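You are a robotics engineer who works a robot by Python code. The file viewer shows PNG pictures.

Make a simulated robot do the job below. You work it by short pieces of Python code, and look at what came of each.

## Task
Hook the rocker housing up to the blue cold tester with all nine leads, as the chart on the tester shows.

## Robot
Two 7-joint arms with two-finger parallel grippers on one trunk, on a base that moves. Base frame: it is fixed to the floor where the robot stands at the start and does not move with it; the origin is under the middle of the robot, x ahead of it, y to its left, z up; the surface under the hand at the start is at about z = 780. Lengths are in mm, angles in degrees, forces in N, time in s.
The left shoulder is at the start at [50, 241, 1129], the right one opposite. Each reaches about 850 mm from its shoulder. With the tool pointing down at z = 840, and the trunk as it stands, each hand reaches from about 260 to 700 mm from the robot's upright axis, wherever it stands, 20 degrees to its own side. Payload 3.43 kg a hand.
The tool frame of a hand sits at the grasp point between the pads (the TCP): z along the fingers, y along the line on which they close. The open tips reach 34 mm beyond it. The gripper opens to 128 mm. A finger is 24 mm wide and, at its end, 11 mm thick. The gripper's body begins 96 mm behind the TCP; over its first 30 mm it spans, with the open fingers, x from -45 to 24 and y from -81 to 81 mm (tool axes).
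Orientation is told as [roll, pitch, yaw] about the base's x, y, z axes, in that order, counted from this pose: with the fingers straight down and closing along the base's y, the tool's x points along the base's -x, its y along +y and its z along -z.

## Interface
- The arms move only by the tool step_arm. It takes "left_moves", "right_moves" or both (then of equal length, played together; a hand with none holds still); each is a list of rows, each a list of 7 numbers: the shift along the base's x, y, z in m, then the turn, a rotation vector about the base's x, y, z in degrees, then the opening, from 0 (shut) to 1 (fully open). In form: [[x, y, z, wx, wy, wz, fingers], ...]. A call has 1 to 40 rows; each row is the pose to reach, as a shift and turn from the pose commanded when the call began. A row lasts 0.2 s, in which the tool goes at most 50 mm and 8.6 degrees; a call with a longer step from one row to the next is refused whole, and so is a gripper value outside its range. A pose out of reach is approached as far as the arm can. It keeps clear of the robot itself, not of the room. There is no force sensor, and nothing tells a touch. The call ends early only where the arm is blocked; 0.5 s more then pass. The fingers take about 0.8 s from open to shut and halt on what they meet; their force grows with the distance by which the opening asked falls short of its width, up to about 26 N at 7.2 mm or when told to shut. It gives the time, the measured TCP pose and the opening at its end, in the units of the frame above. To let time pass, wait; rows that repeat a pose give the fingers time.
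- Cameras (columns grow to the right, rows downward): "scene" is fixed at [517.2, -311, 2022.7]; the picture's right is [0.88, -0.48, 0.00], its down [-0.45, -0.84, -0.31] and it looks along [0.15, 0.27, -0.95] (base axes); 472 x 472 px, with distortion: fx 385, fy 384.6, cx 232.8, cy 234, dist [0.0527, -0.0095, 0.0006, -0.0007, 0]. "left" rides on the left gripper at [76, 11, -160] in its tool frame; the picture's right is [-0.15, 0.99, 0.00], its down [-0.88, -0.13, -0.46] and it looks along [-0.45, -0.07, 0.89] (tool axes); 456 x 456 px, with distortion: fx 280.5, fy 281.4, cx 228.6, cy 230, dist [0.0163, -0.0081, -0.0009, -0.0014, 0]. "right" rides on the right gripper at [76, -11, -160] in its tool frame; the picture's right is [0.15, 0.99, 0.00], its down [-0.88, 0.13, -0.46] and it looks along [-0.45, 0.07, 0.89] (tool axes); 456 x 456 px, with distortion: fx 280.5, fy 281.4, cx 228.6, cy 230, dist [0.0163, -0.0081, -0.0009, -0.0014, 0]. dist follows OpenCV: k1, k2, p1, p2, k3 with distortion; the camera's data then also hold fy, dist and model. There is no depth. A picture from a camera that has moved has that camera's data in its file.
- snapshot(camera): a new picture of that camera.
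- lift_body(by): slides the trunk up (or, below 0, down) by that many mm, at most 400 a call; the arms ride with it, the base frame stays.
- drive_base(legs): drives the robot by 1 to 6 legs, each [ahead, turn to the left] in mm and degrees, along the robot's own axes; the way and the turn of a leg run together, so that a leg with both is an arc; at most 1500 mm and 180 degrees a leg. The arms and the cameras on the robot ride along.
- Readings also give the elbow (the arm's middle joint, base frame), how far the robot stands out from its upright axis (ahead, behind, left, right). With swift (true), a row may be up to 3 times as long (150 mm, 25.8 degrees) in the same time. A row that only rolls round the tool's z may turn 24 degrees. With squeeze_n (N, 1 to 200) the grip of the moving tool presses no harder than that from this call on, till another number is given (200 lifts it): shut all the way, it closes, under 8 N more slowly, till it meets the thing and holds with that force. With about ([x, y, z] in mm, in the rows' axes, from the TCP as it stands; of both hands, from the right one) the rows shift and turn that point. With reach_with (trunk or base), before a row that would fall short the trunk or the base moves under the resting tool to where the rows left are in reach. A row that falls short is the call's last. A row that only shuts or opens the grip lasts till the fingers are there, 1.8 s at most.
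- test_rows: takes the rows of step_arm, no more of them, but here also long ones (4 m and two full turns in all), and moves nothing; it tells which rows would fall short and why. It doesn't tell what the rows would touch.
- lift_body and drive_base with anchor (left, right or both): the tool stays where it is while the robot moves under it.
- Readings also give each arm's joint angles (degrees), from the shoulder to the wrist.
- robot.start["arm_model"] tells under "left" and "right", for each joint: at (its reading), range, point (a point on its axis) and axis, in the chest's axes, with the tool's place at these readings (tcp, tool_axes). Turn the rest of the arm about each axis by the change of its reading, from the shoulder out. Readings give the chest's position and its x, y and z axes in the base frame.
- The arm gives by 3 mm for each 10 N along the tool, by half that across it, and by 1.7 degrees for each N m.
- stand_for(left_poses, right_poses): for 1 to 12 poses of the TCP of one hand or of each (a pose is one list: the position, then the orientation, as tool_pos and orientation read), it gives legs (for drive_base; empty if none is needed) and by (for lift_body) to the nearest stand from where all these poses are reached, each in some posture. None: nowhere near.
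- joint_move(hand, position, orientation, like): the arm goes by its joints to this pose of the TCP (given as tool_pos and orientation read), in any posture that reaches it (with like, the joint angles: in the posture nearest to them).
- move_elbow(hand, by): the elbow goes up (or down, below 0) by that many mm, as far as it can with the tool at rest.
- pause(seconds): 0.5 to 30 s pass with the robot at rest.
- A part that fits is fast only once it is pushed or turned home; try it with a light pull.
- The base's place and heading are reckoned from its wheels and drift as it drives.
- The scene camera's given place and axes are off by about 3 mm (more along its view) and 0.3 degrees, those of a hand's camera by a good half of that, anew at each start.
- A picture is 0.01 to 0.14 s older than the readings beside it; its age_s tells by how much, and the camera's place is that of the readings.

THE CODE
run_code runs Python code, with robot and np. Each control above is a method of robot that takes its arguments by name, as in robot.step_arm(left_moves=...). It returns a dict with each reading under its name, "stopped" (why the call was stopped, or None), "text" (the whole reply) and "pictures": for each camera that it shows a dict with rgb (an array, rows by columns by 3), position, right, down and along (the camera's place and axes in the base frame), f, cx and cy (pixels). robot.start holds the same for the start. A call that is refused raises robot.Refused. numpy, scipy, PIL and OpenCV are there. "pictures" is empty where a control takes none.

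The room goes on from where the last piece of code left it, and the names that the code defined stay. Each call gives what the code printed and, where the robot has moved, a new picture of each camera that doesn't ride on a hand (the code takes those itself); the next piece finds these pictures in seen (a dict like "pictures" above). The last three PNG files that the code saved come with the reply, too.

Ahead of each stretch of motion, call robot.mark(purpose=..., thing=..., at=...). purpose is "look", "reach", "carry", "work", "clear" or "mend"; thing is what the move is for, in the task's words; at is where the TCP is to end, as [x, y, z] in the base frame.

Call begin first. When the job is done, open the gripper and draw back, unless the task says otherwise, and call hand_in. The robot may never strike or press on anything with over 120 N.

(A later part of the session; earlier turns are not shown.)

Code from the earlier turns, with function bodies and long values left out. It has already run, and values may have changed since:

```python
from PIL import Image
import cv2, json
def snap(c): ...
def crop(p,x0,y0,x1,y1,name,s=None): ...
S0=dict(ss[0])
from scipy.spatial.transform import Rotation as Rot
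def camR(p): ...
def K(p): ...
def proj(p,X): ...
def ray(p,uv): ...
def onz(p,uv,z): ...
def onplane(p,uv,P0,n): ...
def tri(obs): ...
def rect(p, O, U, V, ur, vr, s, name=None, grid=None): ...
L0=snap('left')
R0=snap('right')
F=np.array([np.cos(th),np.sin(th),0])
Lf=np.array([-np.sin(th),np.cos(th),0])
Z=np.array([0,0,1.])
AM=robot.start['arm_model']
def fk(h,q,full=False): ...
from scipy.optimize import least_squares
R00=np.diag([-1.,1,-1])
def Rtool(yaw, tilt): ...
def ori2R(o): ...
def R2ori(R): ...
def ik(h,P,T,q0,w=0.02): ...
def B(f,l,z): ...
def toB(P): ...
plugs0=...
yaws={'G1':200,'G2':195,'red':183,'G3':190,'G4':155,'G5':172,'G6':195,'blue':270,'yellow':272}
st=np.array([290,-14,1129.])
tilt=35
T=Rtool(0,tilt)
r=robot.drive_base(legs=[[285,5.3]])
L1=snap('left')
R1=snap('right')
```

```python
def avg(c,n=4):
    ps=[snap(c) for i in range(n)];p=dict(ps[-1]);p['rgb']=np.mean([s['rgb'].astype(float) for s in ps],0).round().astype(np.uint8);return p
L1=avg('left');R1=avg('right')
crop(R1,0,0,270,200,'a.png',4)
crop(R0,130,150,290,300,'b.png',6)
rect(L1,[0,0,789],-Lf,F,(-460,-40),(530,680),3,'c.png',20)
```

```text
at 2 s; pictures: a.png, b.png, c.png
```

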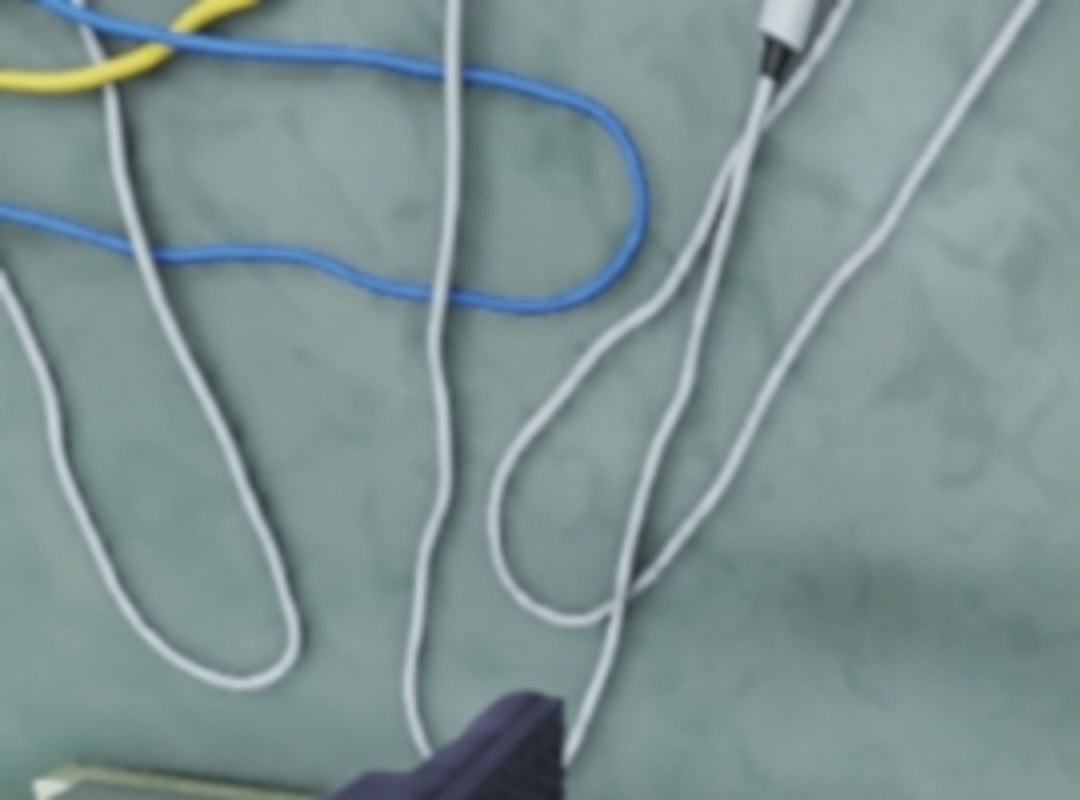

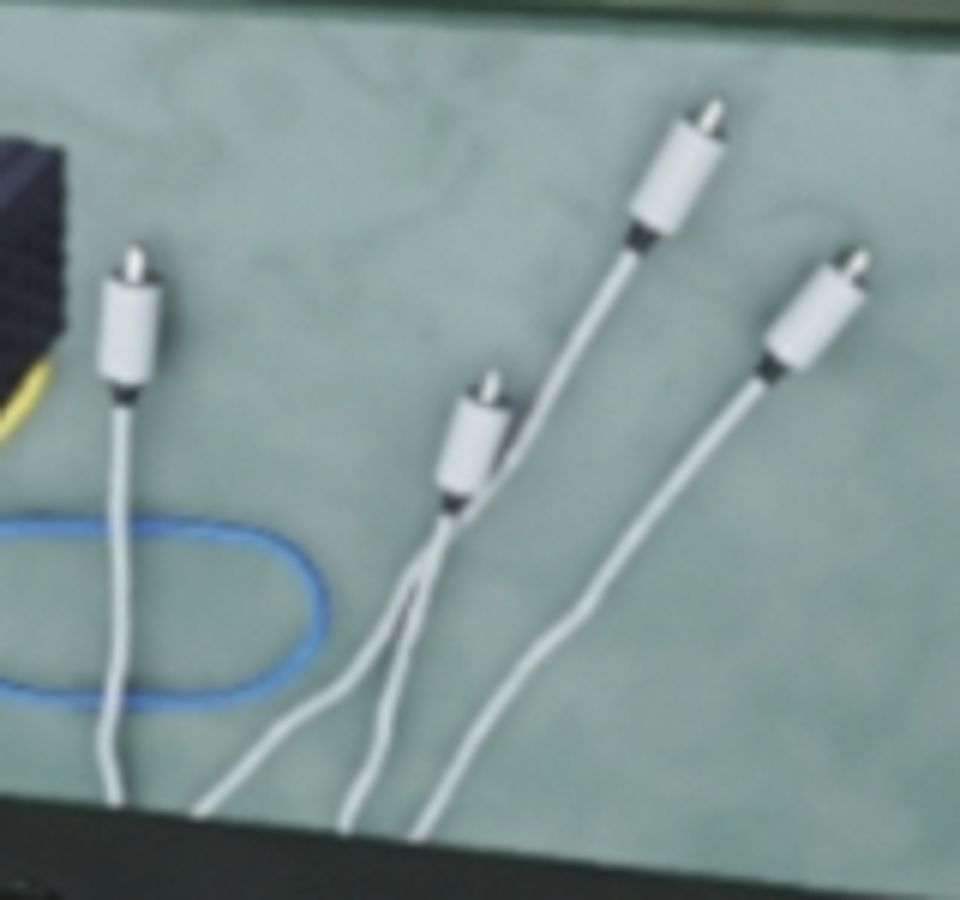

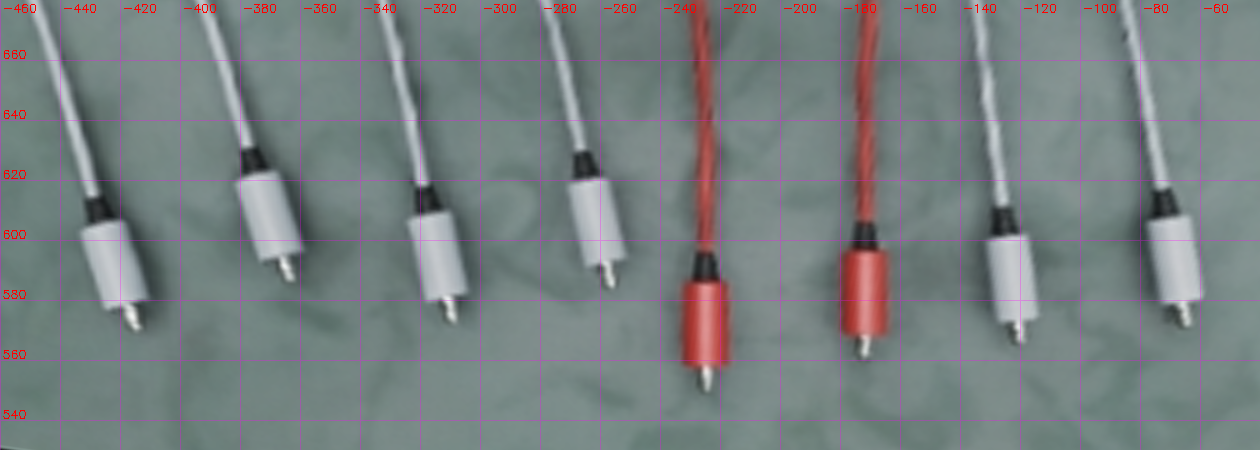

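```python
def gray(im): return cv2.cvtColor(im,cv2.COLOR_RGB2GRAY).astype(np.float32)
def darkc(p,X,rad=7):
    # centroid of dark blob near 3D point X (horizontal rectification), returns pixel
    im=gray(rect(p,X,-Lf,F,(-15,15),(-15,15),4))
    g=cv2.GaussianBlur(im,(0,0),5);y,x=np.unravel_index(g[20:-20,20:-20].argmin(),g[20:-20,20:-20].shape);x+=20;y+=20
    yy,xx=np.mgrid[:im.shape[0],:im.shape[1]]
    m=(xx-x)**2+(yy-y)**2<(rad*4)**2
    t=(im[m].min()+np.median(im))/2
    w=np.clip(t-im,0,None)*m
    u=(w*xx).sum()/w.sum()/4-15;v=15-(w*yy).sum()/w.sum()/4
    return proj(p,np.array(X)-Lf*u+F*v)
boots={'G3b':B(612,73,787.5),'G3a':B(607,126,787.5),'redb':B(601,172,787.5),'reda':B(591,225,787.5),'G4a':B(590,-106,787.5),'G4b':B(554,-146,787.5),'G5a':B(636,-195,787.5),'G5b':B(607,-289,787.5)}
for k,X in boots.items():
    o={}
    for n,p in (('S0',S0),('L0',L0),('R0',R0),('L1',L1),('R1',R1)):
        uv=proj(p,X)
        if 6<uv[0]<450 and 6<uv[1]<450:
            o[n]=(p,darkc(p,X))
    print(k,{n:toB(onz(p,uv,787.5))[:2] for n,(p,uv) in o.items()})
    for pr in (('L0','R0'),('L1','R1'),('L0','L1'),('R0','R1')):
        if all(a in o for a in pr):
            X2,e=tri([o[a] for a in pr]);print('   ',pr,toB(X2),e)
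rect(L1,F*912,-Lf,Z,(-400,80),(770,890),2.6,'a.png',20)
rect(R1,F*912,-Lf,Z,(-230,440),(770,890),2,'b.png',20)
```

```text
G3b {'S0': array([615.5,  71.5]), 'L0': array([613.5,  73.8]), 'R0': array([616.8,  64.2]), 'L1': array([611.6,  73. ]), 'R1': array([611.7,  68.8])}
    ('L0', 'R0') [622.1  70.8 774.6] [array([0.1, 0.5]), array([-0. , -0.6])]
    ('L1', 'R1') [611.2  71.5 782.4] [array([-0.2, -0.3]), array([-0.1,  0.5])]
    ('L0', 'L1') [611.5  74.4 791.2] [array([-0.1,  0.1]), array([ 0.2, -0.1])]
    ('R0', 'R1') [613.6  62.8 794.8] [array([1.4, 0.3]), array([-2., -0.])]
G3a {'S0': array([609.2, 124.5]), 'L0': array([607.9, 126.5]), 'R0': array([606.2, 124.6]), 'L1': array([605.8, 126.3]), 'R1': array([597.6, 135.9])}
    ('L0', 'R0') [607.9 126.2 785.7] [array([-0.1, -0.4]), array([0. , 0.5])]
    ('L1', 'R1') [603.2 127.8 801.2] [array([-0.8, -1.6]), array([-0.4,  2.4])]
    ('L0', 'L1') [605.7 126.9 791.4] [array([-0.,  0.]), array([ 0., -0.])]
    ('R0', 'R1') [601.4 122.1 800. ] [array([3.3, 0.8]), array([-4.8, -0. ])]
redb {'S0': array([604. , 170.7]), 'L0': array([602.8, 172.5]), 'R0': array([600. , 169.6]), 'L1': array([600.6, 172. ])}
    ('L0', 'R0') [602.7 172.3 784.9] [array([-0.2, -0.7]), array([0.1, 0.8])]
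    ('L0', 'L1') [600.5 172.4 791.7] [array([-0.1,  0. ]), array([ 0.1, -0. ])]
reda {'S0': array([593.6, 223.7]), 'L0': array([592.1, 226.2]), 'L1': array([590.3, 225.4])}
    ('L0', 'L1') [590.3 225.6 790.8] [array([-0.2,  0.1]), array([ 0.2, -0.1])]
G4a {'S0': array([ 590.1, -109. ]), 'L0': array([ 591.9, -111.9]), 'R0': array([ 587.6, -108. ]), 'L1': array([ 590. , -108.4])}
    ('L0', 'R0') [ 587.2 -108.4  792.8] [array([-0.3, -0.8]), array([0.1, 1. ])]
    ('L0', 'L1') [ 590.1 -108.6  789.9] [array([ 0.7, -0.4]), array([-1.1,  0.2])]
G4b {'S0': array([ 554.4, -147.7]), 'L0': array([ 563.4, -136. ]), 'R0': array([ 551.9, -146.3])}
    ('L0', 'R0') [ 562.9 -144.5  774.3] [array([-1.3, -2.7]), array([0.5, 3.8])]
G5a {'S0': array([ 636.6, -197.6]), 'L0': array([ 635.4, -193.7]), 'R0': array([ 634.8, -195.2]), 'R1': array([ 632.7, -195. ])}
    ('L0', 'R0') [ 636.4 -195.3  785.4] [array([-0.1, -0.2]), array([0. , 0.2])]
    ('R0', 'R1') [ 633.2 -194.8  790.5] [array([ 0.1, -0. ]), array([-0.1, -0. ])]
G5b {'S0': array([ 606.3, -289.5]), 'L0': array([ 616.2, -296.7]), 'R0': array([ 605.7, -286.2])}
    ('L0', 'R0') [ 603.7 -282.2  801.2] [array([-0.8, -1.8]), array([0.3, 2.5])]
at 2 s; pictures: a.png, b.png
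```

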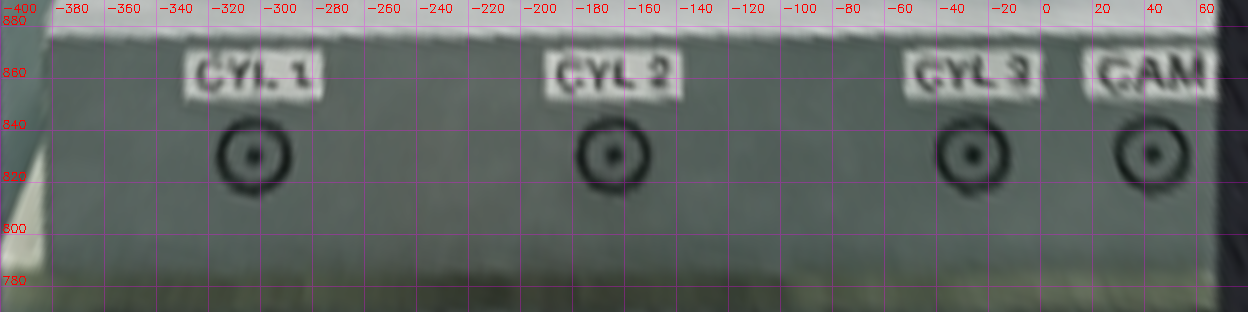

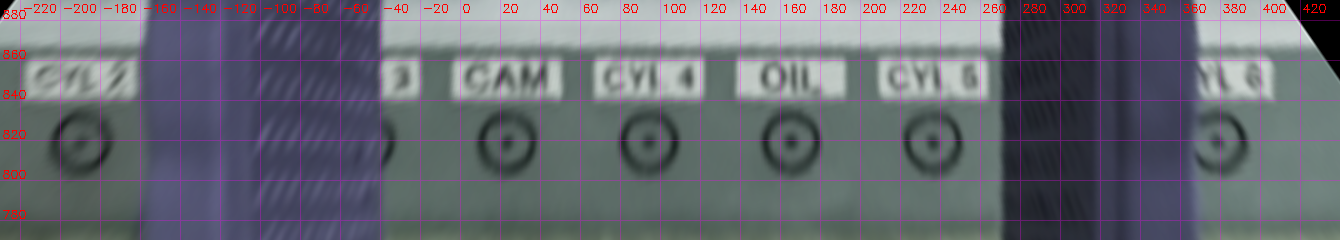

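```python
def ringc(p,X,R0_=13.2,s=4,win=10,sign=1,dbg=None):
    h=R0_+6+win
    im=gray(rect(p,X,-Lf,Z,(-h,h),(-h,h),s))
    n=int((R0_+5)*s);yy,xx=np.mgrid[-n:n+1,-n:n+1]/s;r=np.hypot(xx,yy)
    t=-sign*np.exp(-(r-R0_)**2/(2*1.6**2))-1.0*np.exp(-r**2/(2*2.5**2))
    mask=((r<R0_+4)&(yy>-(R0_+3))).astype(np.float32)
    c=cv2.matchTemplate(im,t.astype(np.float32),cv2.TM_CCOEFF_NORMED,mask=mask)
    c=np.nan_to_num(c);y,x=np.unravel_index(c[1:-1,1:-1].argmax(),c[1:-1,1:-1].shape);x+=1;y+=1
    dx=(c[y,x-1]-c[y,x+1])/(2*(c[y,x-1]-2*c[y,x]+c[y,x+1]));dy=(c[y-1,x]-c[y+1,x])/(2*(c[y-1,x]-2*c[y,x]+c[y+1,x]))
    u=(x+dx+n)/s-h;v=h-(y+dy+n)/s
    return proj(p,np.array(X)-Lf*u+Z*v),c[y,x]
HL={'1':303,'2':168,'3':35,'CAM':-32,'4':-98,'OIL':-164,'5':-230,'RAIL':-297,'6':-363}
for k,l in HL.items():
    X=B(897,l,849);o={}
    for n,p in (('L1',L1),('R1',R1),('S0',S0)):
        uv,c=ringc(p,X if n!='S0' else B(897,l+4,860))
        if c>0.55:o[n]=(p,uv)
        print(k,n,round(float(c),2),toB(onplane(p,uv,X,F)),end=' | ')
    print()
    if 'L1' in o and 'R1' in o:
        X2,e=tri([o['L1'],o['R1']]);print('  tri',toB(X2),e)
st=robot.snapshot(camera='scene');print(st.keys())
```

```text
1 L1 0.75 [897.  297.9 851.3] | code10:10: RuntimeWarning: invalid value encountered in scalar divide
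  dx=(c[y,x-1]-c[y,x+1])/(2*(c[y,x-1]-2*c[y,x]+c[y,x+1]));dy=(c[y-1,x]-c[y+1,x])/(2*(c[y-1,x]-2*c[y,x]+c[y+1,x]))
1 R1 0.0 [nan nan nan] | 1 S0 0.16 [897.  318.5 854.2] | 
2 L1 0.73 [897.  166.  851.4] | 2 R1 0.67 [897.  165.8 847.2] | 2 S0 0.35 [897.  162.9 858.5] | 
  tri [897.7 165.6 848.4] [array([-0.2, -0.6]), array([0.1, 0.8])]
3 L1 0.69 [897.   34.7 851.8] | 3 R1 0.41 [897.   35.4 847.3] | 3 S0 0.28 [897.   30.5 860.4] | 
CAM L1 0.72 [897.  -31.2 851.9] | CAM R1 0.71 [897.  -31.9 847.3] | CAM S0 0.33 [897.  -34.2 859.4] | 
  tri [897.  -32.2 849.8] [array([-0.2, -0.6]), array([0.1, 0.8])]
4 L1 0.16 [ 897.  -107.8  841.7] | 4 R1 0.73 [897.  -97.8 847.5] | 4 S0 0.38 [ 897.  -100.1  860. ] | 
OIL L1 0.23 [ 897.  -159.   857.1] | OIL R1 0.73 [ 897.  -163.6  847.5] | OIL S0 0.4 [ 897.  -165.3  860.5] | 
5 L1 0.35 [ 897.  -227.1  852. ] | 5 R1 0.72 [ 897.  -229.5  847.5] | 5 S0 0.36 [ 897.  -231.1  861.1] | 
code10:10: RuntimeWarning: overflow encountered in scalar multiply
  dx=(c[y,x-1]-c[y,x+1])/(2*(c[y,x-1]-2*c[y,x]+c[y,x+1]));dy=(c[y-1,x]-c[y+1,x])/(2*(c[y-1,x]-2*c[y,x]+c[y+1,x]))
RAIL L1 3.4028234663852886e+38 [ 897.  -304.3  859.7] | RAIL R1 0.14 [ 897.  -305.2  856.2] | RAIL S0 0.47 [ 897.  -296.7  860.5] | 
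6 L1 0.0 [nan nan nan] | 6 R1 0.67 [ 897.  -360.6  847.6] | 6 S0 0.39 [ 897.  -361.8  860.5] | 
dict_keys(['stopped', 'text', 'taken', 'pictures'])
at 2 s; pictures: none, as the robot has not moved
```

```python
from scipy.spatial.transform import Slerp
HF,HZ=897.3,849.0
HL={'1':297.8,'2':165.9,'3':34.2,'CAM':-31.7,'4':-97.6,'OIL':-163.5,'5':-229.4,'RAIL':-295.2,'6':-361}
last=r
def meas(h,r=None):
    r=r or last
    return np.array(r[h+'_tool_pos'],float),ori2R(r[h+'_orientation'])
for h,p0,p1 in (('left',L0,L1),('right',R0,R1)):
    for rr,p in ((robot.start,p0),(last,p1)):
        P,T=meas(h,rr);print(h,np.round(T.T@(p['position']-P),2),np.round(camR(p)@T,4).ravel()*100)
CMD={h:list(meas(h)) for h in ('left','right')}
GRIP={'left':1.0,'right':1.0}
def RB(yaw,tilt,roll=0):
    # bench-frame yaw of the pin, tilt of fingers toward the pin, roll about the pin (+ = wrist to the pin's right)
    a=np.radians(yaw+5.3);ax=np.array([np.cos(a),np.sin(a),0])
    return Rot.from_rotvec(ax*np.radians(roll)).as_matrix()@Rtool(yaw+5.3,tilt)
def ang(A,Bm): return np.degrees(Rot.from_matrix(A@Bm.T).magnitude())
def path(h,wps,vmax=42,wmax=8.2,smooth=True,ease=True):
    # wps: list of (P,T,g); smooth path from the commanded pose, returns list of poses
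    W=[(CMD[h][0],CMD[h][1],GRIP[h])]+list(wps)
    Ps=[];Qs=[];Gs=[]
    for (P0,T0,g0),(P1,T1,g1) in zip(W[:-1],W[1:]):
        n=max(2,int(20*max(np.linalg.norm(P1-P0)/vmax,ang(T0,T1)/wmax)))
        s=np.arange(n)/n
        Ps+=list(P0+(P1-P0)*s[:,None]);Gs+=list(g0+(g1-g0)*s)
        Qs+=list(Slerp([0,1],Rot.from_matrix([T0,T1]))(s).as_quat())
    Ps.append(W[-1][0]);Gs.append(W[-1][2]);Qs.append(Rot.from_matrix(W[-1][1]).as_quat())
    Ps=np.array(Ps);Qs=np.array(Qs);Gs=np.array(Gs)
    for i in range(1,len(Qs)):
        if Qs[i]@Qs[i-1]<0:Qs[i]*=-1
    if smooth and len(wps)>1:
        N=len(Ps);A=np.c_[Ps,Qs];A2=A.copy()
        for i in range(N):
            k=min(i,N-1-i,16);A2[i]=A[i-k:i+k+1].mean(0)
        Ps=A2[:,:3];Qs=A2[:,3:]
    Rr=Rot.from_quat(Qs)
    d=np.maximum(np.linalg.norm(np.diff(Ps,axis=0),axis=1)/vmax,np.degrees((Rr[1:]*Rr[:-1].inv()).magnitude())/wmax)+1e-6
    c=np.r_[0,np.cumsum(d)];tot=c[-1]
    if ease and tot>1.2:
        n=int(np.ceil(tot+1.0));w=np.ones(n);w[0]=0.6;w[-1]=0.4
    else:
        n=max(1,int(np.ceil(tot)));w=np.ones(n)
    s=np.minimum(np.cumsum(w)/w.sum()*tot,tot)
    sl=Slerp(c,Rr)(s).as_matrix()
    return [(np.array([np.interp(x,c,Ps[:,j]) for j in range(3)]),sl[i],float(np.interp(x,c,Gs))) for i,x in enumerate(s)]
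def torows(h,poses):
    P0,T0=CMD[h];rows=[];prev=np.zeros(3)
    for P,T,g in poses:
        v=Rot.from_matrix(T@T0.T).as_rotvec();a=np.linalg.norm(v)
        if a>1e-6:
            v2=v/a*(a-2*np.pi)
            if np.linalg.norm(v2-prev)<np.linalg.norm(v-prev):v=v2
        prev=v
        rows.append([float(x) for x in np.r_[(P-P0)/1000,np.degrees(v),np.clip(g,0,1)]])
    return rows
def test(h,poses):
    if len(poses)>40: poses=poses[len(poses)%2==0::2]
    r=robot.test_rows(**{h+'_moves':torows(h,poses)});print(len(poses),r['text']);return r
LOG=[]
def run(d,**kw):
    # d: {hand: poses}
    global last
    n=max(len(v) for v in d.values())
    d={h:list(v)+[v[-1]]*(n-len(v)) for h,v in d.items()}
    for i in range(0,n,40):
        last=robot.step_arm(**{h+'_moves':torows(h,v[i:i+40]) for h,v in d.items()},**kw)
        for h,v in d.items():
            e=v[i:i+40][-1];CMD[h]=[e[0].copy(),e[1].copy()];GRIP[h]=e[2]
        if last['stopped']:
            print('STOPPED',last['stopped'],last['text']);raise RuntimeError('stopped')
    for h in d:
        P,T=meas(h)
        print(h,'t',last['t'],'B',toB(P),'err',toB(P-CMD[h][0]),np.degrees(Rot.from_matrix(T@CMD[h][1].T).as_rotvec()),'w',last[h+'_grip_width'],'q',np.round(last[h+'_joint angles']),'chest',last['chest position'][2])
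    return last
TILT=25;BZ=780.;PR=7.5
def Ct(tilt=TILT,c=1.0,m=4.5):
    t=np.radians(tilt);a=np.array([-np.cos(t),0,np.sin(t)]);u=np.array([-np.sin(t),0,-np.cos(t)])
    return np.array([12,0,34.])+u*(PR-c)+a*(24*np.cos(t)+m-14)
def gpose(C,yaw,tilt=TILT,c=1.0):
    T=RB(yaw,tilt);return C-T@Ct(tilt,c),T
C=B(584,-286.5,787.5);Pg,Tg=gpose(C,175)
Ph=Pg-Tg[:,2]*70
P0=CMD['right'][0]
ps=path('right',[(P0*0.5+Ph*0.5+Z*30,RB(88,12),0.6),(Ph,Tg,40/128)])
test('right',ps);print(Ph)
```

```text
left [  76.6    8.7 -159.2] [-14.7  98.9  -0.  -88.  -13.1 -45.6 -45.1  -6.7  89. ]
left [  75.9   11.1 -158.9] [-14.5  99.    0.  -88.1 -12.9 -45.5 -45.   -6.6  89. ]
right [  75.6   -9.4 -157.5] [ 14.7  98.9   0.2 -88.   13.2 -45.6 -45.1   6.6  89. ]
right [  76.7  -11.5 -159. ] [ 14.8  98.9   0.1 -88.   13.2 -45.6 -45.1   6.7  89. ]
23 every row is in reach
[ 653.3 -231.1  880.3]
at 2 s; pictures: scene
```

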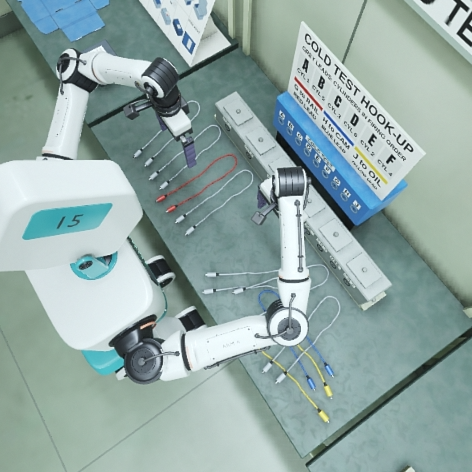

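```python
OFF={'left':[],'right':[]}
def look(h,n=3):
    p=avg(h,n);P,T=meas(h)
    OFF[h].append((T.T@(p['position']-P),camR(p)@T))
    p['cmd']=[CMD[h][0].copy(),CMD[h][1].copy()];p['meas']=(P,T);p['w']=last[h+'_grip_width'];p['hand']=h
    LOG.append(p);return p
for h,p0,p1 in (('left',L0,L1),('right',R0,R1)):
    for rr,p in ((robot.start,p0),(last,p1)):
        P,T=meas(h,rr);OFF[h].append((T.T@(p['position']-P),camR(p)@T))
robot.mark(purpose='reach',thing='grey lead, first plug',at=[float(x) for x in Pg])
run({'right':ps})
p=look('right');print(OFF['right'][-1][0],CMD['right'][1].T@(p['position']-CMD['right'][0]))
crop(p,0,0,456,456,'a.png',2)
rect(p,[0,0,787.5],-Lf,F,(230,350),(540,660),8,'b.png',10)
```

```text
right t 7.5 B [ 629.4 -290.8  879.2] err [ 0.3 -0.3 -1.1] [ 0.  -0.1  0.1] w 44.9 q [  74.   58.  -76.  106.  102. -107. -124.] chest 1128.4
[  74.5  -10.7 -158.9] [  74.9  -10.6 -158.2]
at 8 s; pictures: scene, a.png, b.png
```

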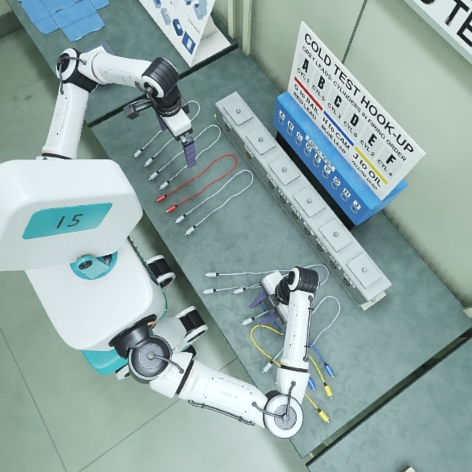

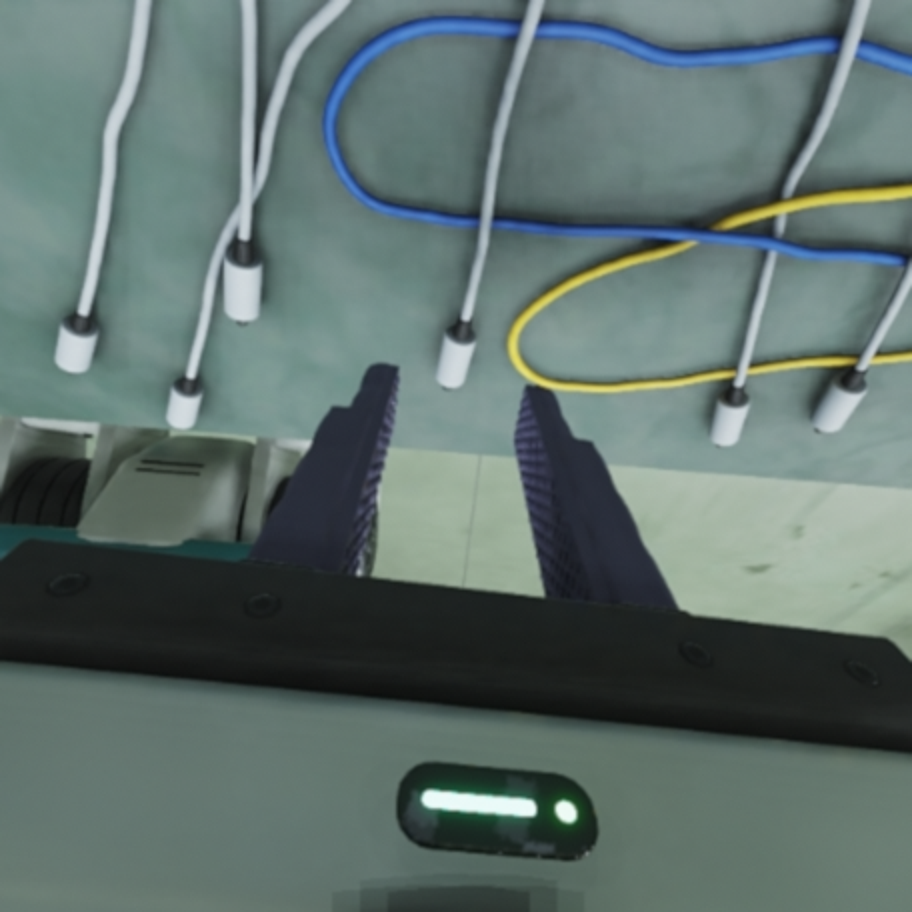

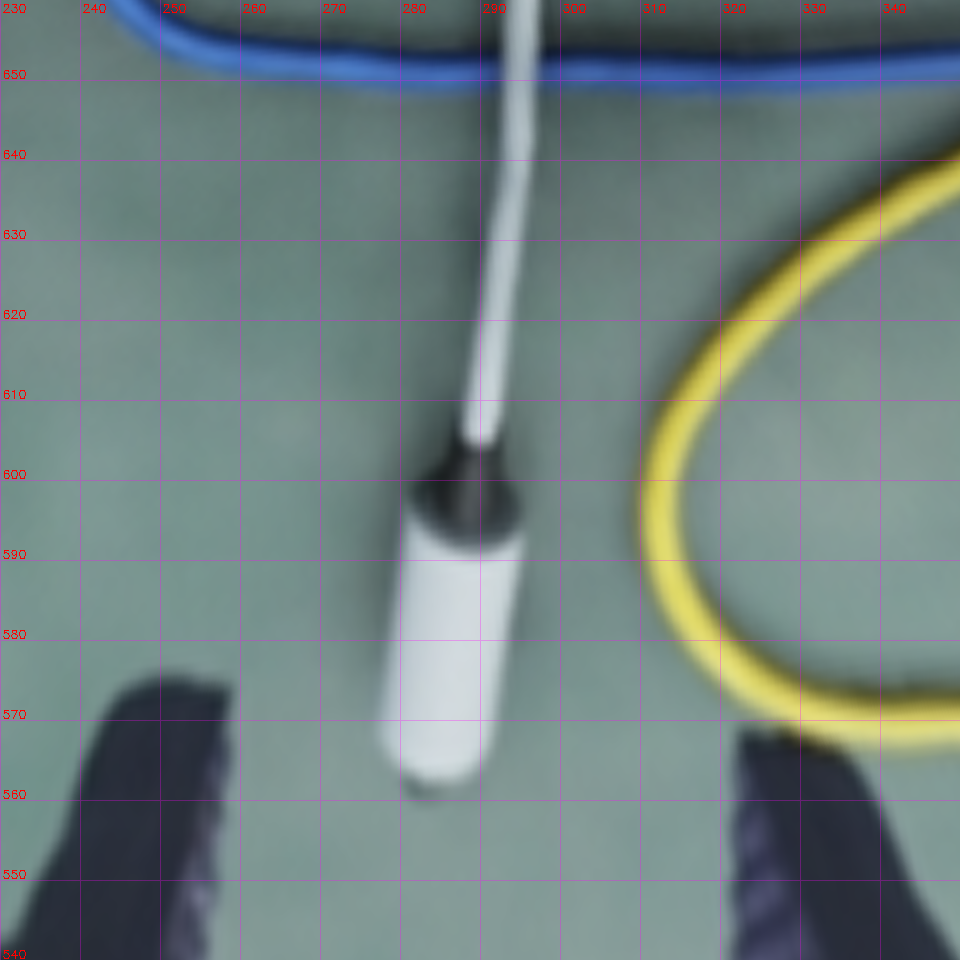

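```python
def offs(h):
    o=np.mean([a for a,b in OFF[h]],0);M=np.mean([b for a,b in OFF[h]],0);u,s,vt=np.linalg.svd(M);return o,u@vt
def toolcam(p,h):
    o,M=offs(h);q=dict(p);q['position']=o;q['right'],q['down'],q['along']=M;return q
def show(p,pts,box,name,s=8,col=(255,0,0),lines=None):
    x0,y0,x1,y1=box
    im=cv2.resize(p['rgb'][y0:y1,x0:x1],None,fx=s,fy=s,interpolation=cv2.INTER_CUBIC)
    for u,v in pts: cv2.circle(im,(int(round((u-x0+.5)*s-.5)),int(round((v-y0+.5)*s-.5))),2,col,-1)
    if name: Image.fromarray(im).save(name)
    return im
def fingerpts(w):
    return np.array([[x,sg*w/2,z] for sg in(-1,1) for x,z in [(12,34),(6,34),(0,34),(-6,34),(-12,34),(12,24),(12,14),(12,4),(-12,24),(-12,14),(-12,4)]]+[[12,sg*(w/2+11),34] for sg in(-1,1)])
pb=dict(p);pb['rgb']=np.clip((p['rgb']/255.)**0.6*255,0,255).astype(np.uint8)
show(pb,proj(toolcam(p,'right'),fingerpts(44.9)),(160,160,300,270),'a.png')
pb=dict(R1);pb['rgb']=np.clip((R1['rgb']/255.)**0.6*255,0,255).astype(np.uint8)
uv=proj(toolcam(R1,'right'),fingerpts(128.2))
a=show(pb,uv,(100,160,170,270),None);b=show(pb,uv,(290,160,360,270),None)
Image.fromarray(np.hstack([a,b])).save('b.png')
```

```text
at 8 s; pictures: a.png, b.png
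```

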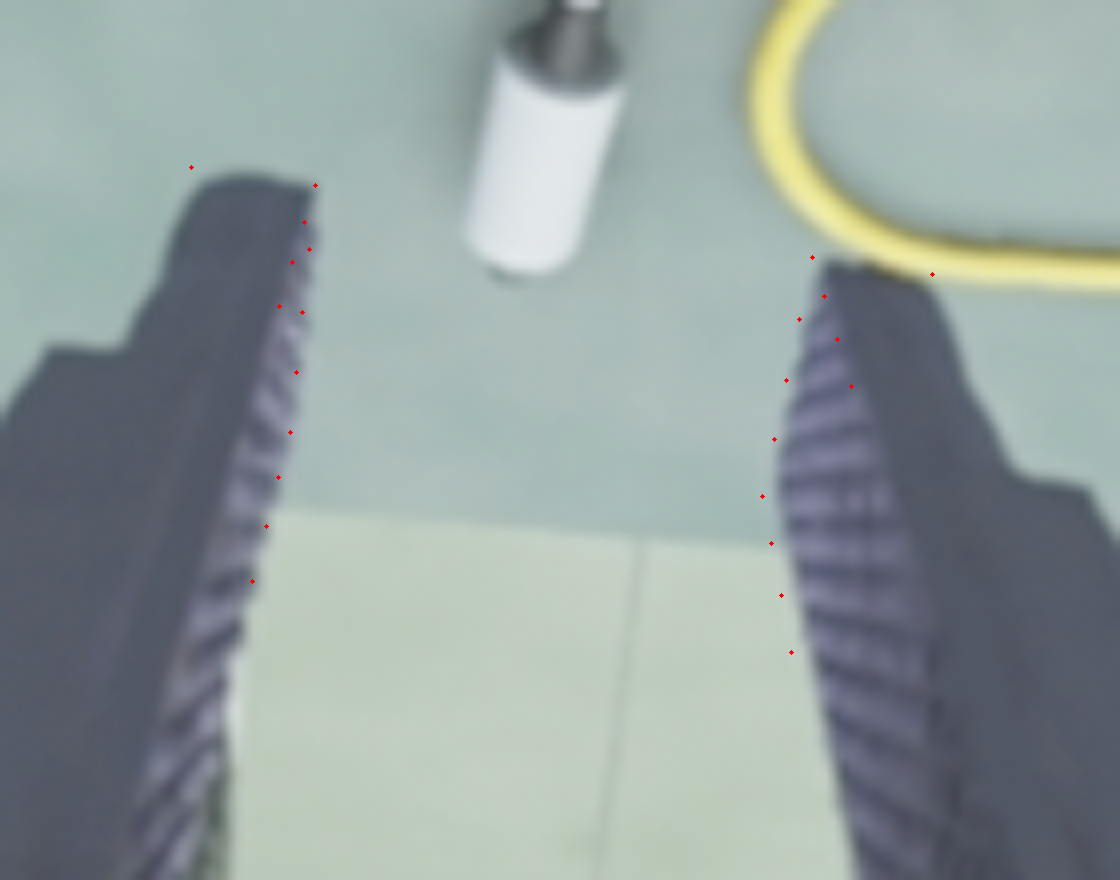

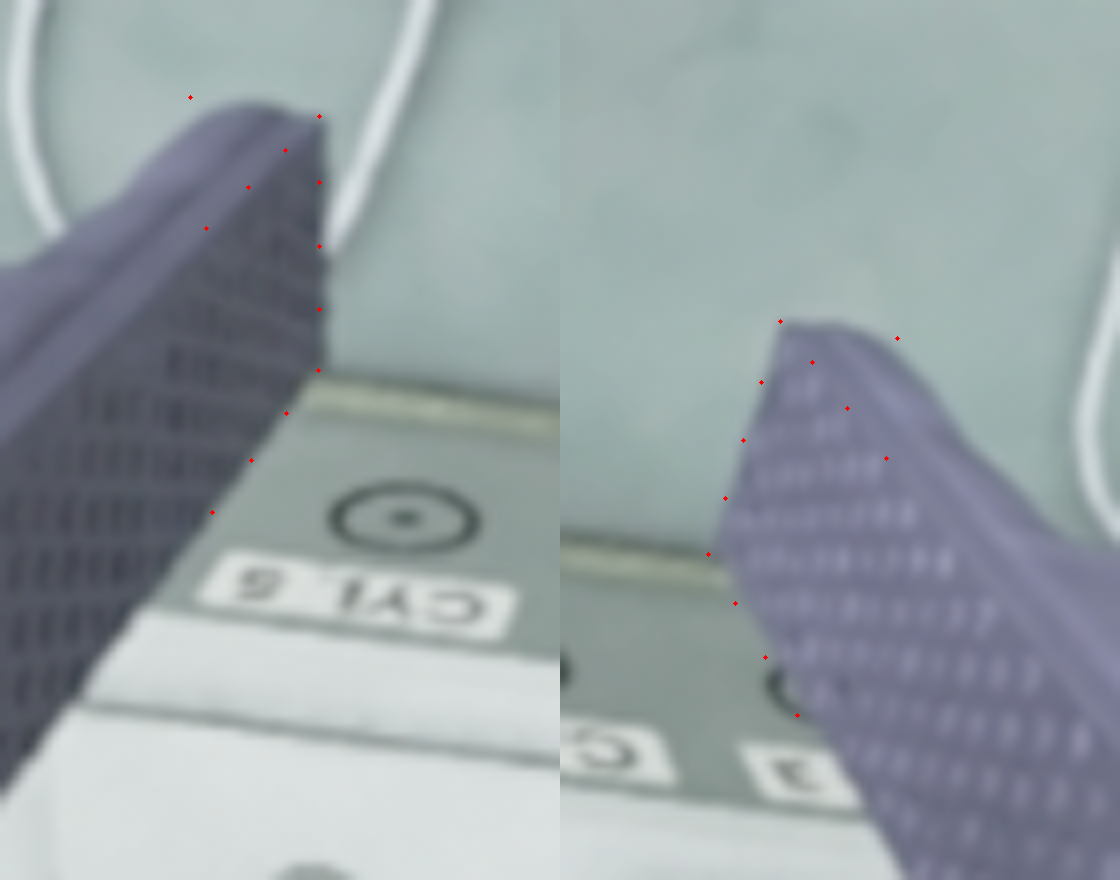

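```python
from scipy.ndimage import map_coordinates
PL=28.0
def outline(p,C,a,r=None,L=None,n=9):
    # sample points on visible outline of the plug's side surface: returns 3D pts, kinds
    r=r or PR;L=L or PL
    a=a/np.linalg.norm(a);d=p['position']-C;dp=d-a*(d@a);D=np.linalg.norm(dp);e1=dp/D;e2=np.cross(a,e1)
    al=np.arccos(r/D);pts=[];tan=[];kind=[]
    for sg in(-1,1):
        for t in np.linspace(-.4,.4,n):
            pts.append(C+a*L*t+r*(np.cos(al)*e1+sg*np.sin(al)*e2));tan.append(a);kind.append(0)
    for k,en in((1,.5),(2,-.5)):
        for ph in np.radians(np.linspace(-60,60,n)):
            pts.append(C+a*L*en+r*(np.cos(ph)*e1+np.sin(ph)*e2));tan.append(-np.sin(ph)*e1+np.cos(ph)*e2);kind.append(k)
    pts=np.array(pts);uv=proj(p,pts);t2=proj(p,pts+0.1*np.array(tan))-uv;t2/=np.linalg.norm(t2,axis=1)[:,None]
    nr=np.c_[t2[:,1],-t2[:,0]];c=proj(p,C+r*e1*0.6)
    nr*=np.sign(((uv-c)*nr).sum(1))[:,None]
    return uv,nr,np.array(kind)
def chan(p,col):
    im=p['rgb'].astype(np.float32);R,G,Bc=im[...,0],im[...,1],im[...,2]
    return {'grey':(R+Bc)/2,'red':R-0.6*G,'blue':Bc-0.6*R,'yellow':(R+G)/2-0.5*Bc}[col]
def edges(g,uv,nr,w):
    s=np.arange(-w-1,w+1.01,0.1)
    X=uv[:,None,:]+s[None,:,None]*nr[:,None,:]
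    v=map_coordinates(g,[X[...,1],X[...,0]],order=3,mode='nearest')
    d=v[:,:-10]-v[:,10:];sc=s[5:-5]
    i=(d*np.exp(-(sc/(1.8*w))**2)).argmax(1)
    return uv+sc[i][:,None]*nr,d[np.arange(len(i)),i]
def dirv(yaw,pitch=0):
    y=np.radians(yaw);q=np.radians(pitch);return (F*np.cos(y)+Lf*np.sin(y))*np.cos(q)+Z*np.sin(q)
def fitgen(ps,model,x0,col='grey',wins=(4,2.5,1.5,1.2),prior=None,keep=None):
    x=np.array(x0,float);gs=[chan(p,col) for p in ps]
    for w in wins:
        E=[]
        for p,g in zip(ps,gs):
            uv,nr,k=outline(p,*model(x));e,st=edges(g,uv,nr,w);wt=np.clip(st/(0.5*np.percentile(st,75)+1e-6),0,1)
            if keep is not None: wt=wt*keep(uv,k)
            E.append((e,wt))
        def f(y):
            o=[]
            for p,(e,wt) in zip(ps,E):
                uv,nr,k=outline(p,*model(y));o.append(((uv-e)*nr).sum(1)*wt)
            if prior is not None:o.append(prior(y))
            return np.concatenate(o)
        s=least_squares(f,x,loss='soft_l1',f_scale=0.3);x=s.x
    return x,float(np.sqrt(np.mean(s.fun**2))),E
def fitplug(p,f,l,yaw,col='grey',z=None,name=None,wins=(4,2.5,1.5,1.2)):
    z=z or BZ+PR
    m=lambda x:(B(x[0],x[1],z),dirv(x[2]))
    x,e,E=fitgen([p],m,[f,l,yaw],col,wins)
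    if name:
        uv,_,_=outline(p,*m(x));c=uv.mean(0).astype(int);show(p,uv,(max(0,c[0]-40),max(0,c[1]-40),c[0]+40,c[1]+40),name,10)
    return x,e
np.set_printoptions(precision=2)
p1=p
print(fitplug(p1,582,-286.5,173,name='a.png'))
for nm,(f,l,y) in {'G5b':(582,-286.5,173),'G5a':(613,-190,165),'G4a':(571,-98,152),'G4b':(533,-138,155),'G6a':(555,-432,188)}.items():
    m=lambda x:(B(x[0],x[1],787.5),dirv(x[2]),x[3],x[4])
    x,e,_=fitgen([p1],m,[f,l,y,7.5,28]);print(nm,x,round(e,2))
    for n,q in (('R0',R0),('L1',L1)):
        uv=proj(q,B(f,l,787.5))
        if 15<uv[0]<440 and 15<uv[1]<440 and not(n=='L1' and nm!='G4a'):
            x2,e,_=fitgen([q],m,x+[3 if n=='R0' else 1,0,0,0,0],wins=(2.5,1.5,1.2));print('    ',n,x2,round(e,2))
for f,l,y in [(592,421,195),(608,370,194),(595,314,190),(606,261,190),(588,122.5,186),(594,68,187)]:
    x,e,_=fitgen([L1],m,[f,l,y,7.5,28],wins=(2,1.2,1.2));print(x,round(e,2))
```

```text
(array([ 583.8 , -286.48,  171.57]), 0.2374102877631626)
G5b [ 583.39 -286.46  171.73    7.12   28.09] 0.15
     R0 [ 584.4  -284.19  171.47    7.15   28.39] 0.16
G5a [ 614.44 -192.58  164.14    7.41   28.45] 0.09
     R0 [ 613.95 -189.62  163.44    7.06   28.11] 0.19
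G4a [ 572.31 -100.7   147.08    7.38   29.43] 0.11
     R0 [571.14 -96.92 147.46   7.13  28.09] 0.1
     L1 [ 571.87 -100.03  147.1     6.73   27.85] 0.13
G4b [ 535.23 -140.84  154.33    7.31   29.67] 0.12
     R0 [ 534.13 -137.7   154.64    6.92   27.98] 0.12
G6a [ 556.99 -428.97  193.95    6.95   29.29] 0.18
     R0 [ 558.31 -427.55  192.34    6.77   28.51] 0.16
[591.47 422.46 197.85   7.03  27.84] 0.09
[607.81 370.83 197.13   7.11  28.1 ] 0.12
[594.6  314.33 192.75   6.98  28.13] 0.16
[606.08 261.36 192.41   6.79  28.08] 0.14
[587.51 122.33 187.17   6.85  28.12] 0.21
[593.7   67.95 189.49   6.9   28.26] 0.23
at 8 s; pictures: a.png
```

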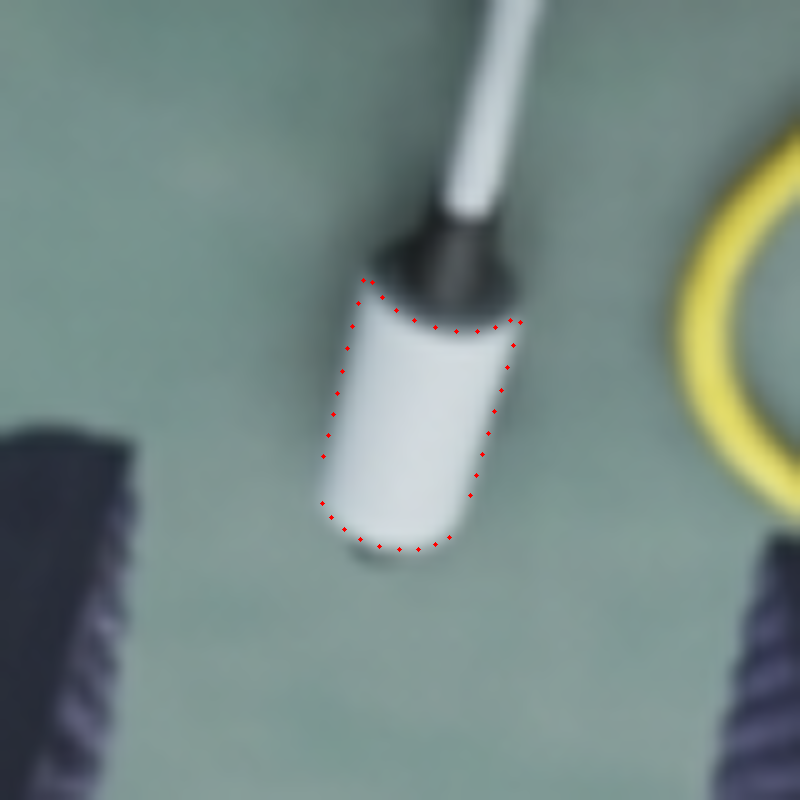

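```python
CAL={'right':(np.array([75.8,-11.0,-158.6]),offs('right')[1]),'left':(np.array([76.2,10.2,-159.0]),offs('left')[1])}
def est(p):
    o,M=CAL[p['hand']];T=camR(p).T@M;return p['position']-T@o,T
def toolcam(p,h=None):
    o,M=CAL[h or p['hand']];q=dict(p);q['position']=o;q['right'],q['down'],q['along']=M;return q
def sync(p):
    h=p['hand'];P,T=est(p);print('sync',toB(P-CMD[h][0]),np.degrees(Rot.from_matrix(T@CMD[h][1].T).as_rotvec()));CMD[h]=[P,T]
PR=7.3
sync(p1)
x,e=fitplug(p1,583.5,-286.5,171.6);print(x,e)
Pg,Tg=gpose(B(x[0],x[1],BZ+PR),x[2])
ps=path('right',[(Pg-Tg[:,2]*25,Tg,0.15),(Pg,Tg,0.15)],vmax=25)
run({'right':ps})
p=look('right');P,T=est(p);print('est err',toB(P-Pg),'corner z',(P+T@[12,0,34])[2])
print(fitplug(p,*x,name='b.png'))
crop(p,0,0,456,456,'a.png',2)
```

```text
sync [-0.91 -0.63 -0.14] [-0.03 -0.05  0.1 ]
[ 583.39 -286.48  171.65] 0.16562508468625065
right t 8.8 B [ 600.6  -287.61  815.3 ] err [ 1.64  1.15 -1.59] [-0.08  0.2   0.19] w 18.8 q [  67.   61.  -81.  110.   97.  -98. -122.] chest 1128.8
est err [ 2.14 -0.05  0.61] corner z 781.6063404616887
(array([ 584.21, -287.18,  171.57]), 0.2274110791176235)
at 9 s; pictures: scene, b.png, a.png
```

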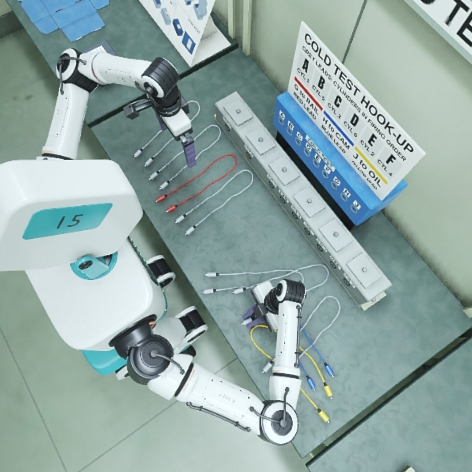

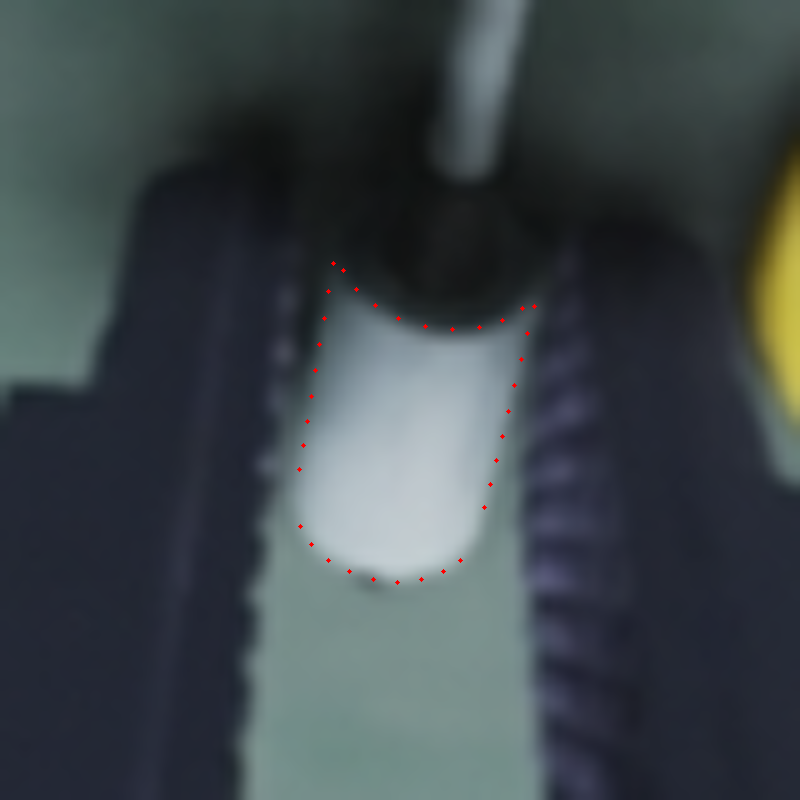

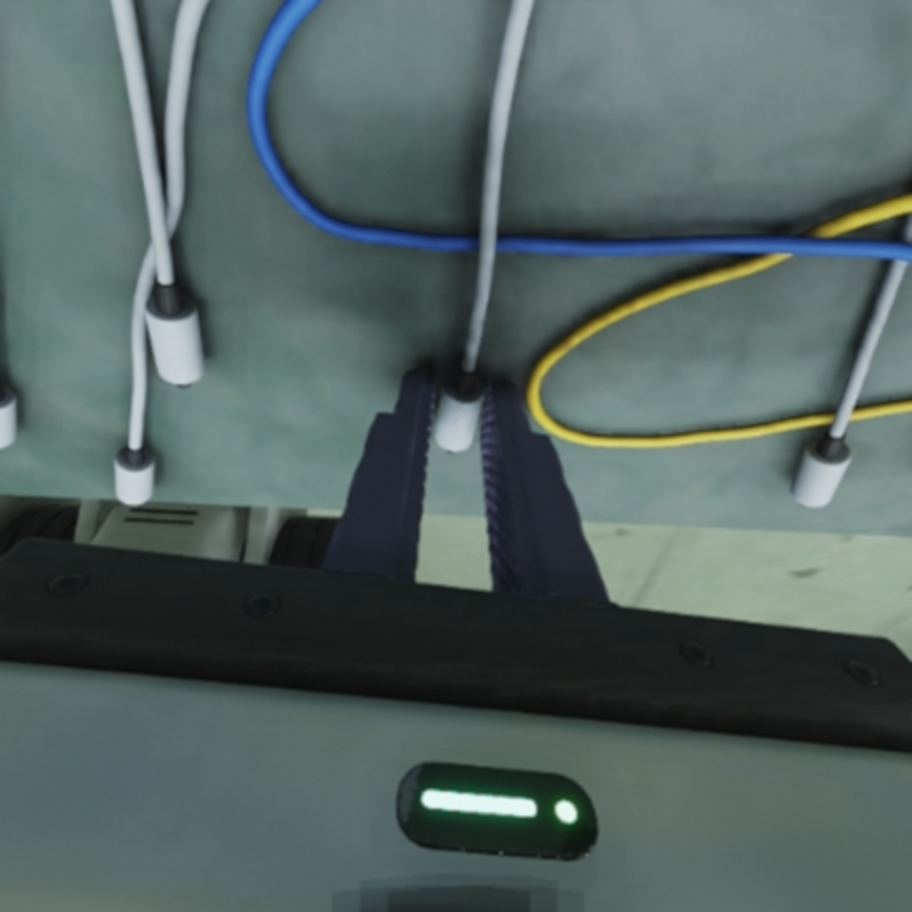

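```python
def hold(h,g,n=1): return [(CMD[h][0].copy(),CMD[h][1].copy(),g)]*n
run({'right':hold('right',0.0)})
p=look('right');P,T=est(p);print('est err',toB(P-Pg),'corner z',(P+T@[12,0,34])[2])
xg,e=fitplug(p,*x,name='b.png');print(xg,e)
C_t=T.T@(B(xg[0],xg[1],BZ+PR)-P);a_t=T.T@dirv(xg[2]);print(C_t,a_t,Ct())
pg=p
```

```text
right t 9.5 B [ 600.59 -287.71  815.3 ] err [ 1.63  1.06 -1.59] [-0.08  0.2   0.19] w 13.6 q [  67.   61.  -80.  110.   97.  -98. -122.] chest 1128.8
est err [ 2.16 -0.16  0.67] corner z 781.6712519340791
[ 583.83 -287.04  172.98] 0.42407613718121767
[-2.99  0.46 34.77] [-0.91  0.02  0.42] [-1.77  0.   33.47]
at 10 s; pictures: scene, b.png
```

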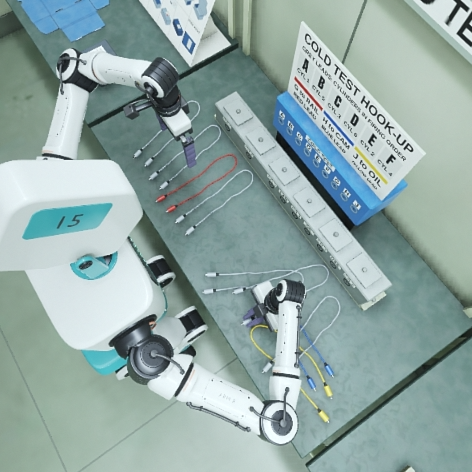

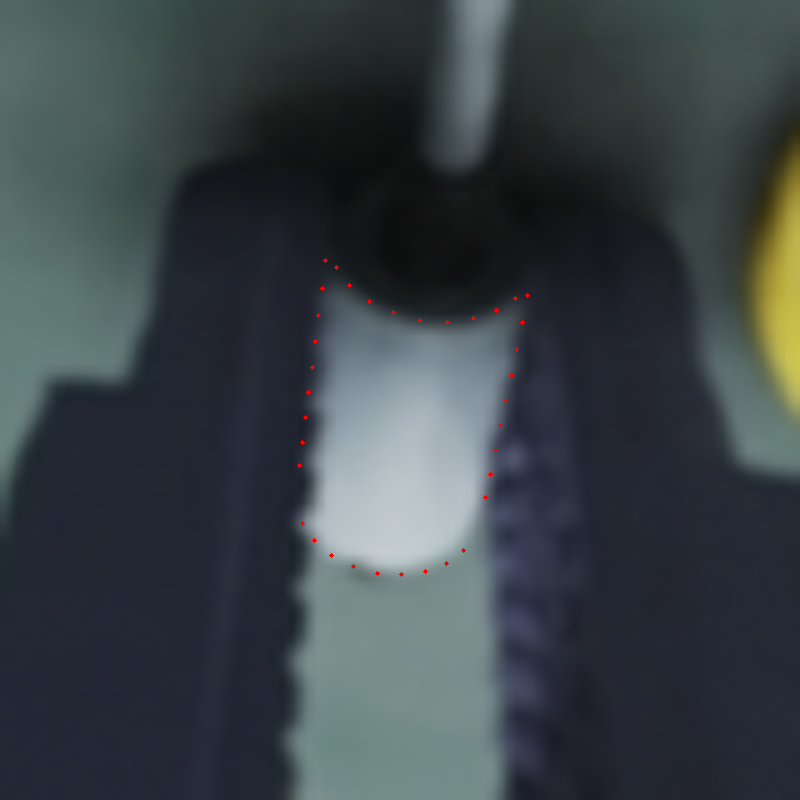

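```python
HELD={'right':dict(C=np.array([C_t[0],0,C_t[2]]),tilt=TILT)}
def wp(h,f,l,z,yaw,roll=0,g=0.0,pitch=0):
    T=RB(yaw,HELD[h]['tilt']+pitch,roll);return (B(f,l,z)-T@HELD[h]['C'],T,g)
h='right'
ps=path(h,[wp(h,590,-282,830,165),wp(h,630,-220,890,115),wp(h,720,-40,905,45),wp(h,800,34,880,0)])
test(h,ps)
robot.mark(purpose='carry',thing='grey lead to CYL 3',at=[float(v) for v in wp(h,883,34.2,849,0)[0]])
run({h:ps})
p=look(h);pA=p;sync(p)
crop(p,0,0,456,456,'a.png',2)
crop(p,190,170,270,250,'b.png',10)
```

```text
23 every row is in reach
right t 14.6 B [784.49  35.09 910.5 ] err [1.9  1.09 0.25] [-0.07 -0.21 -0.14] w 13.6 q [ 84.   5. -85.  92.  59. -93.  84.] chest 1130.4
sync [ 1.03 -0.07  0.04] [ 0.14 -0.19 -0.13]
at 15 s; pictures: scene, a.png, b.png
```

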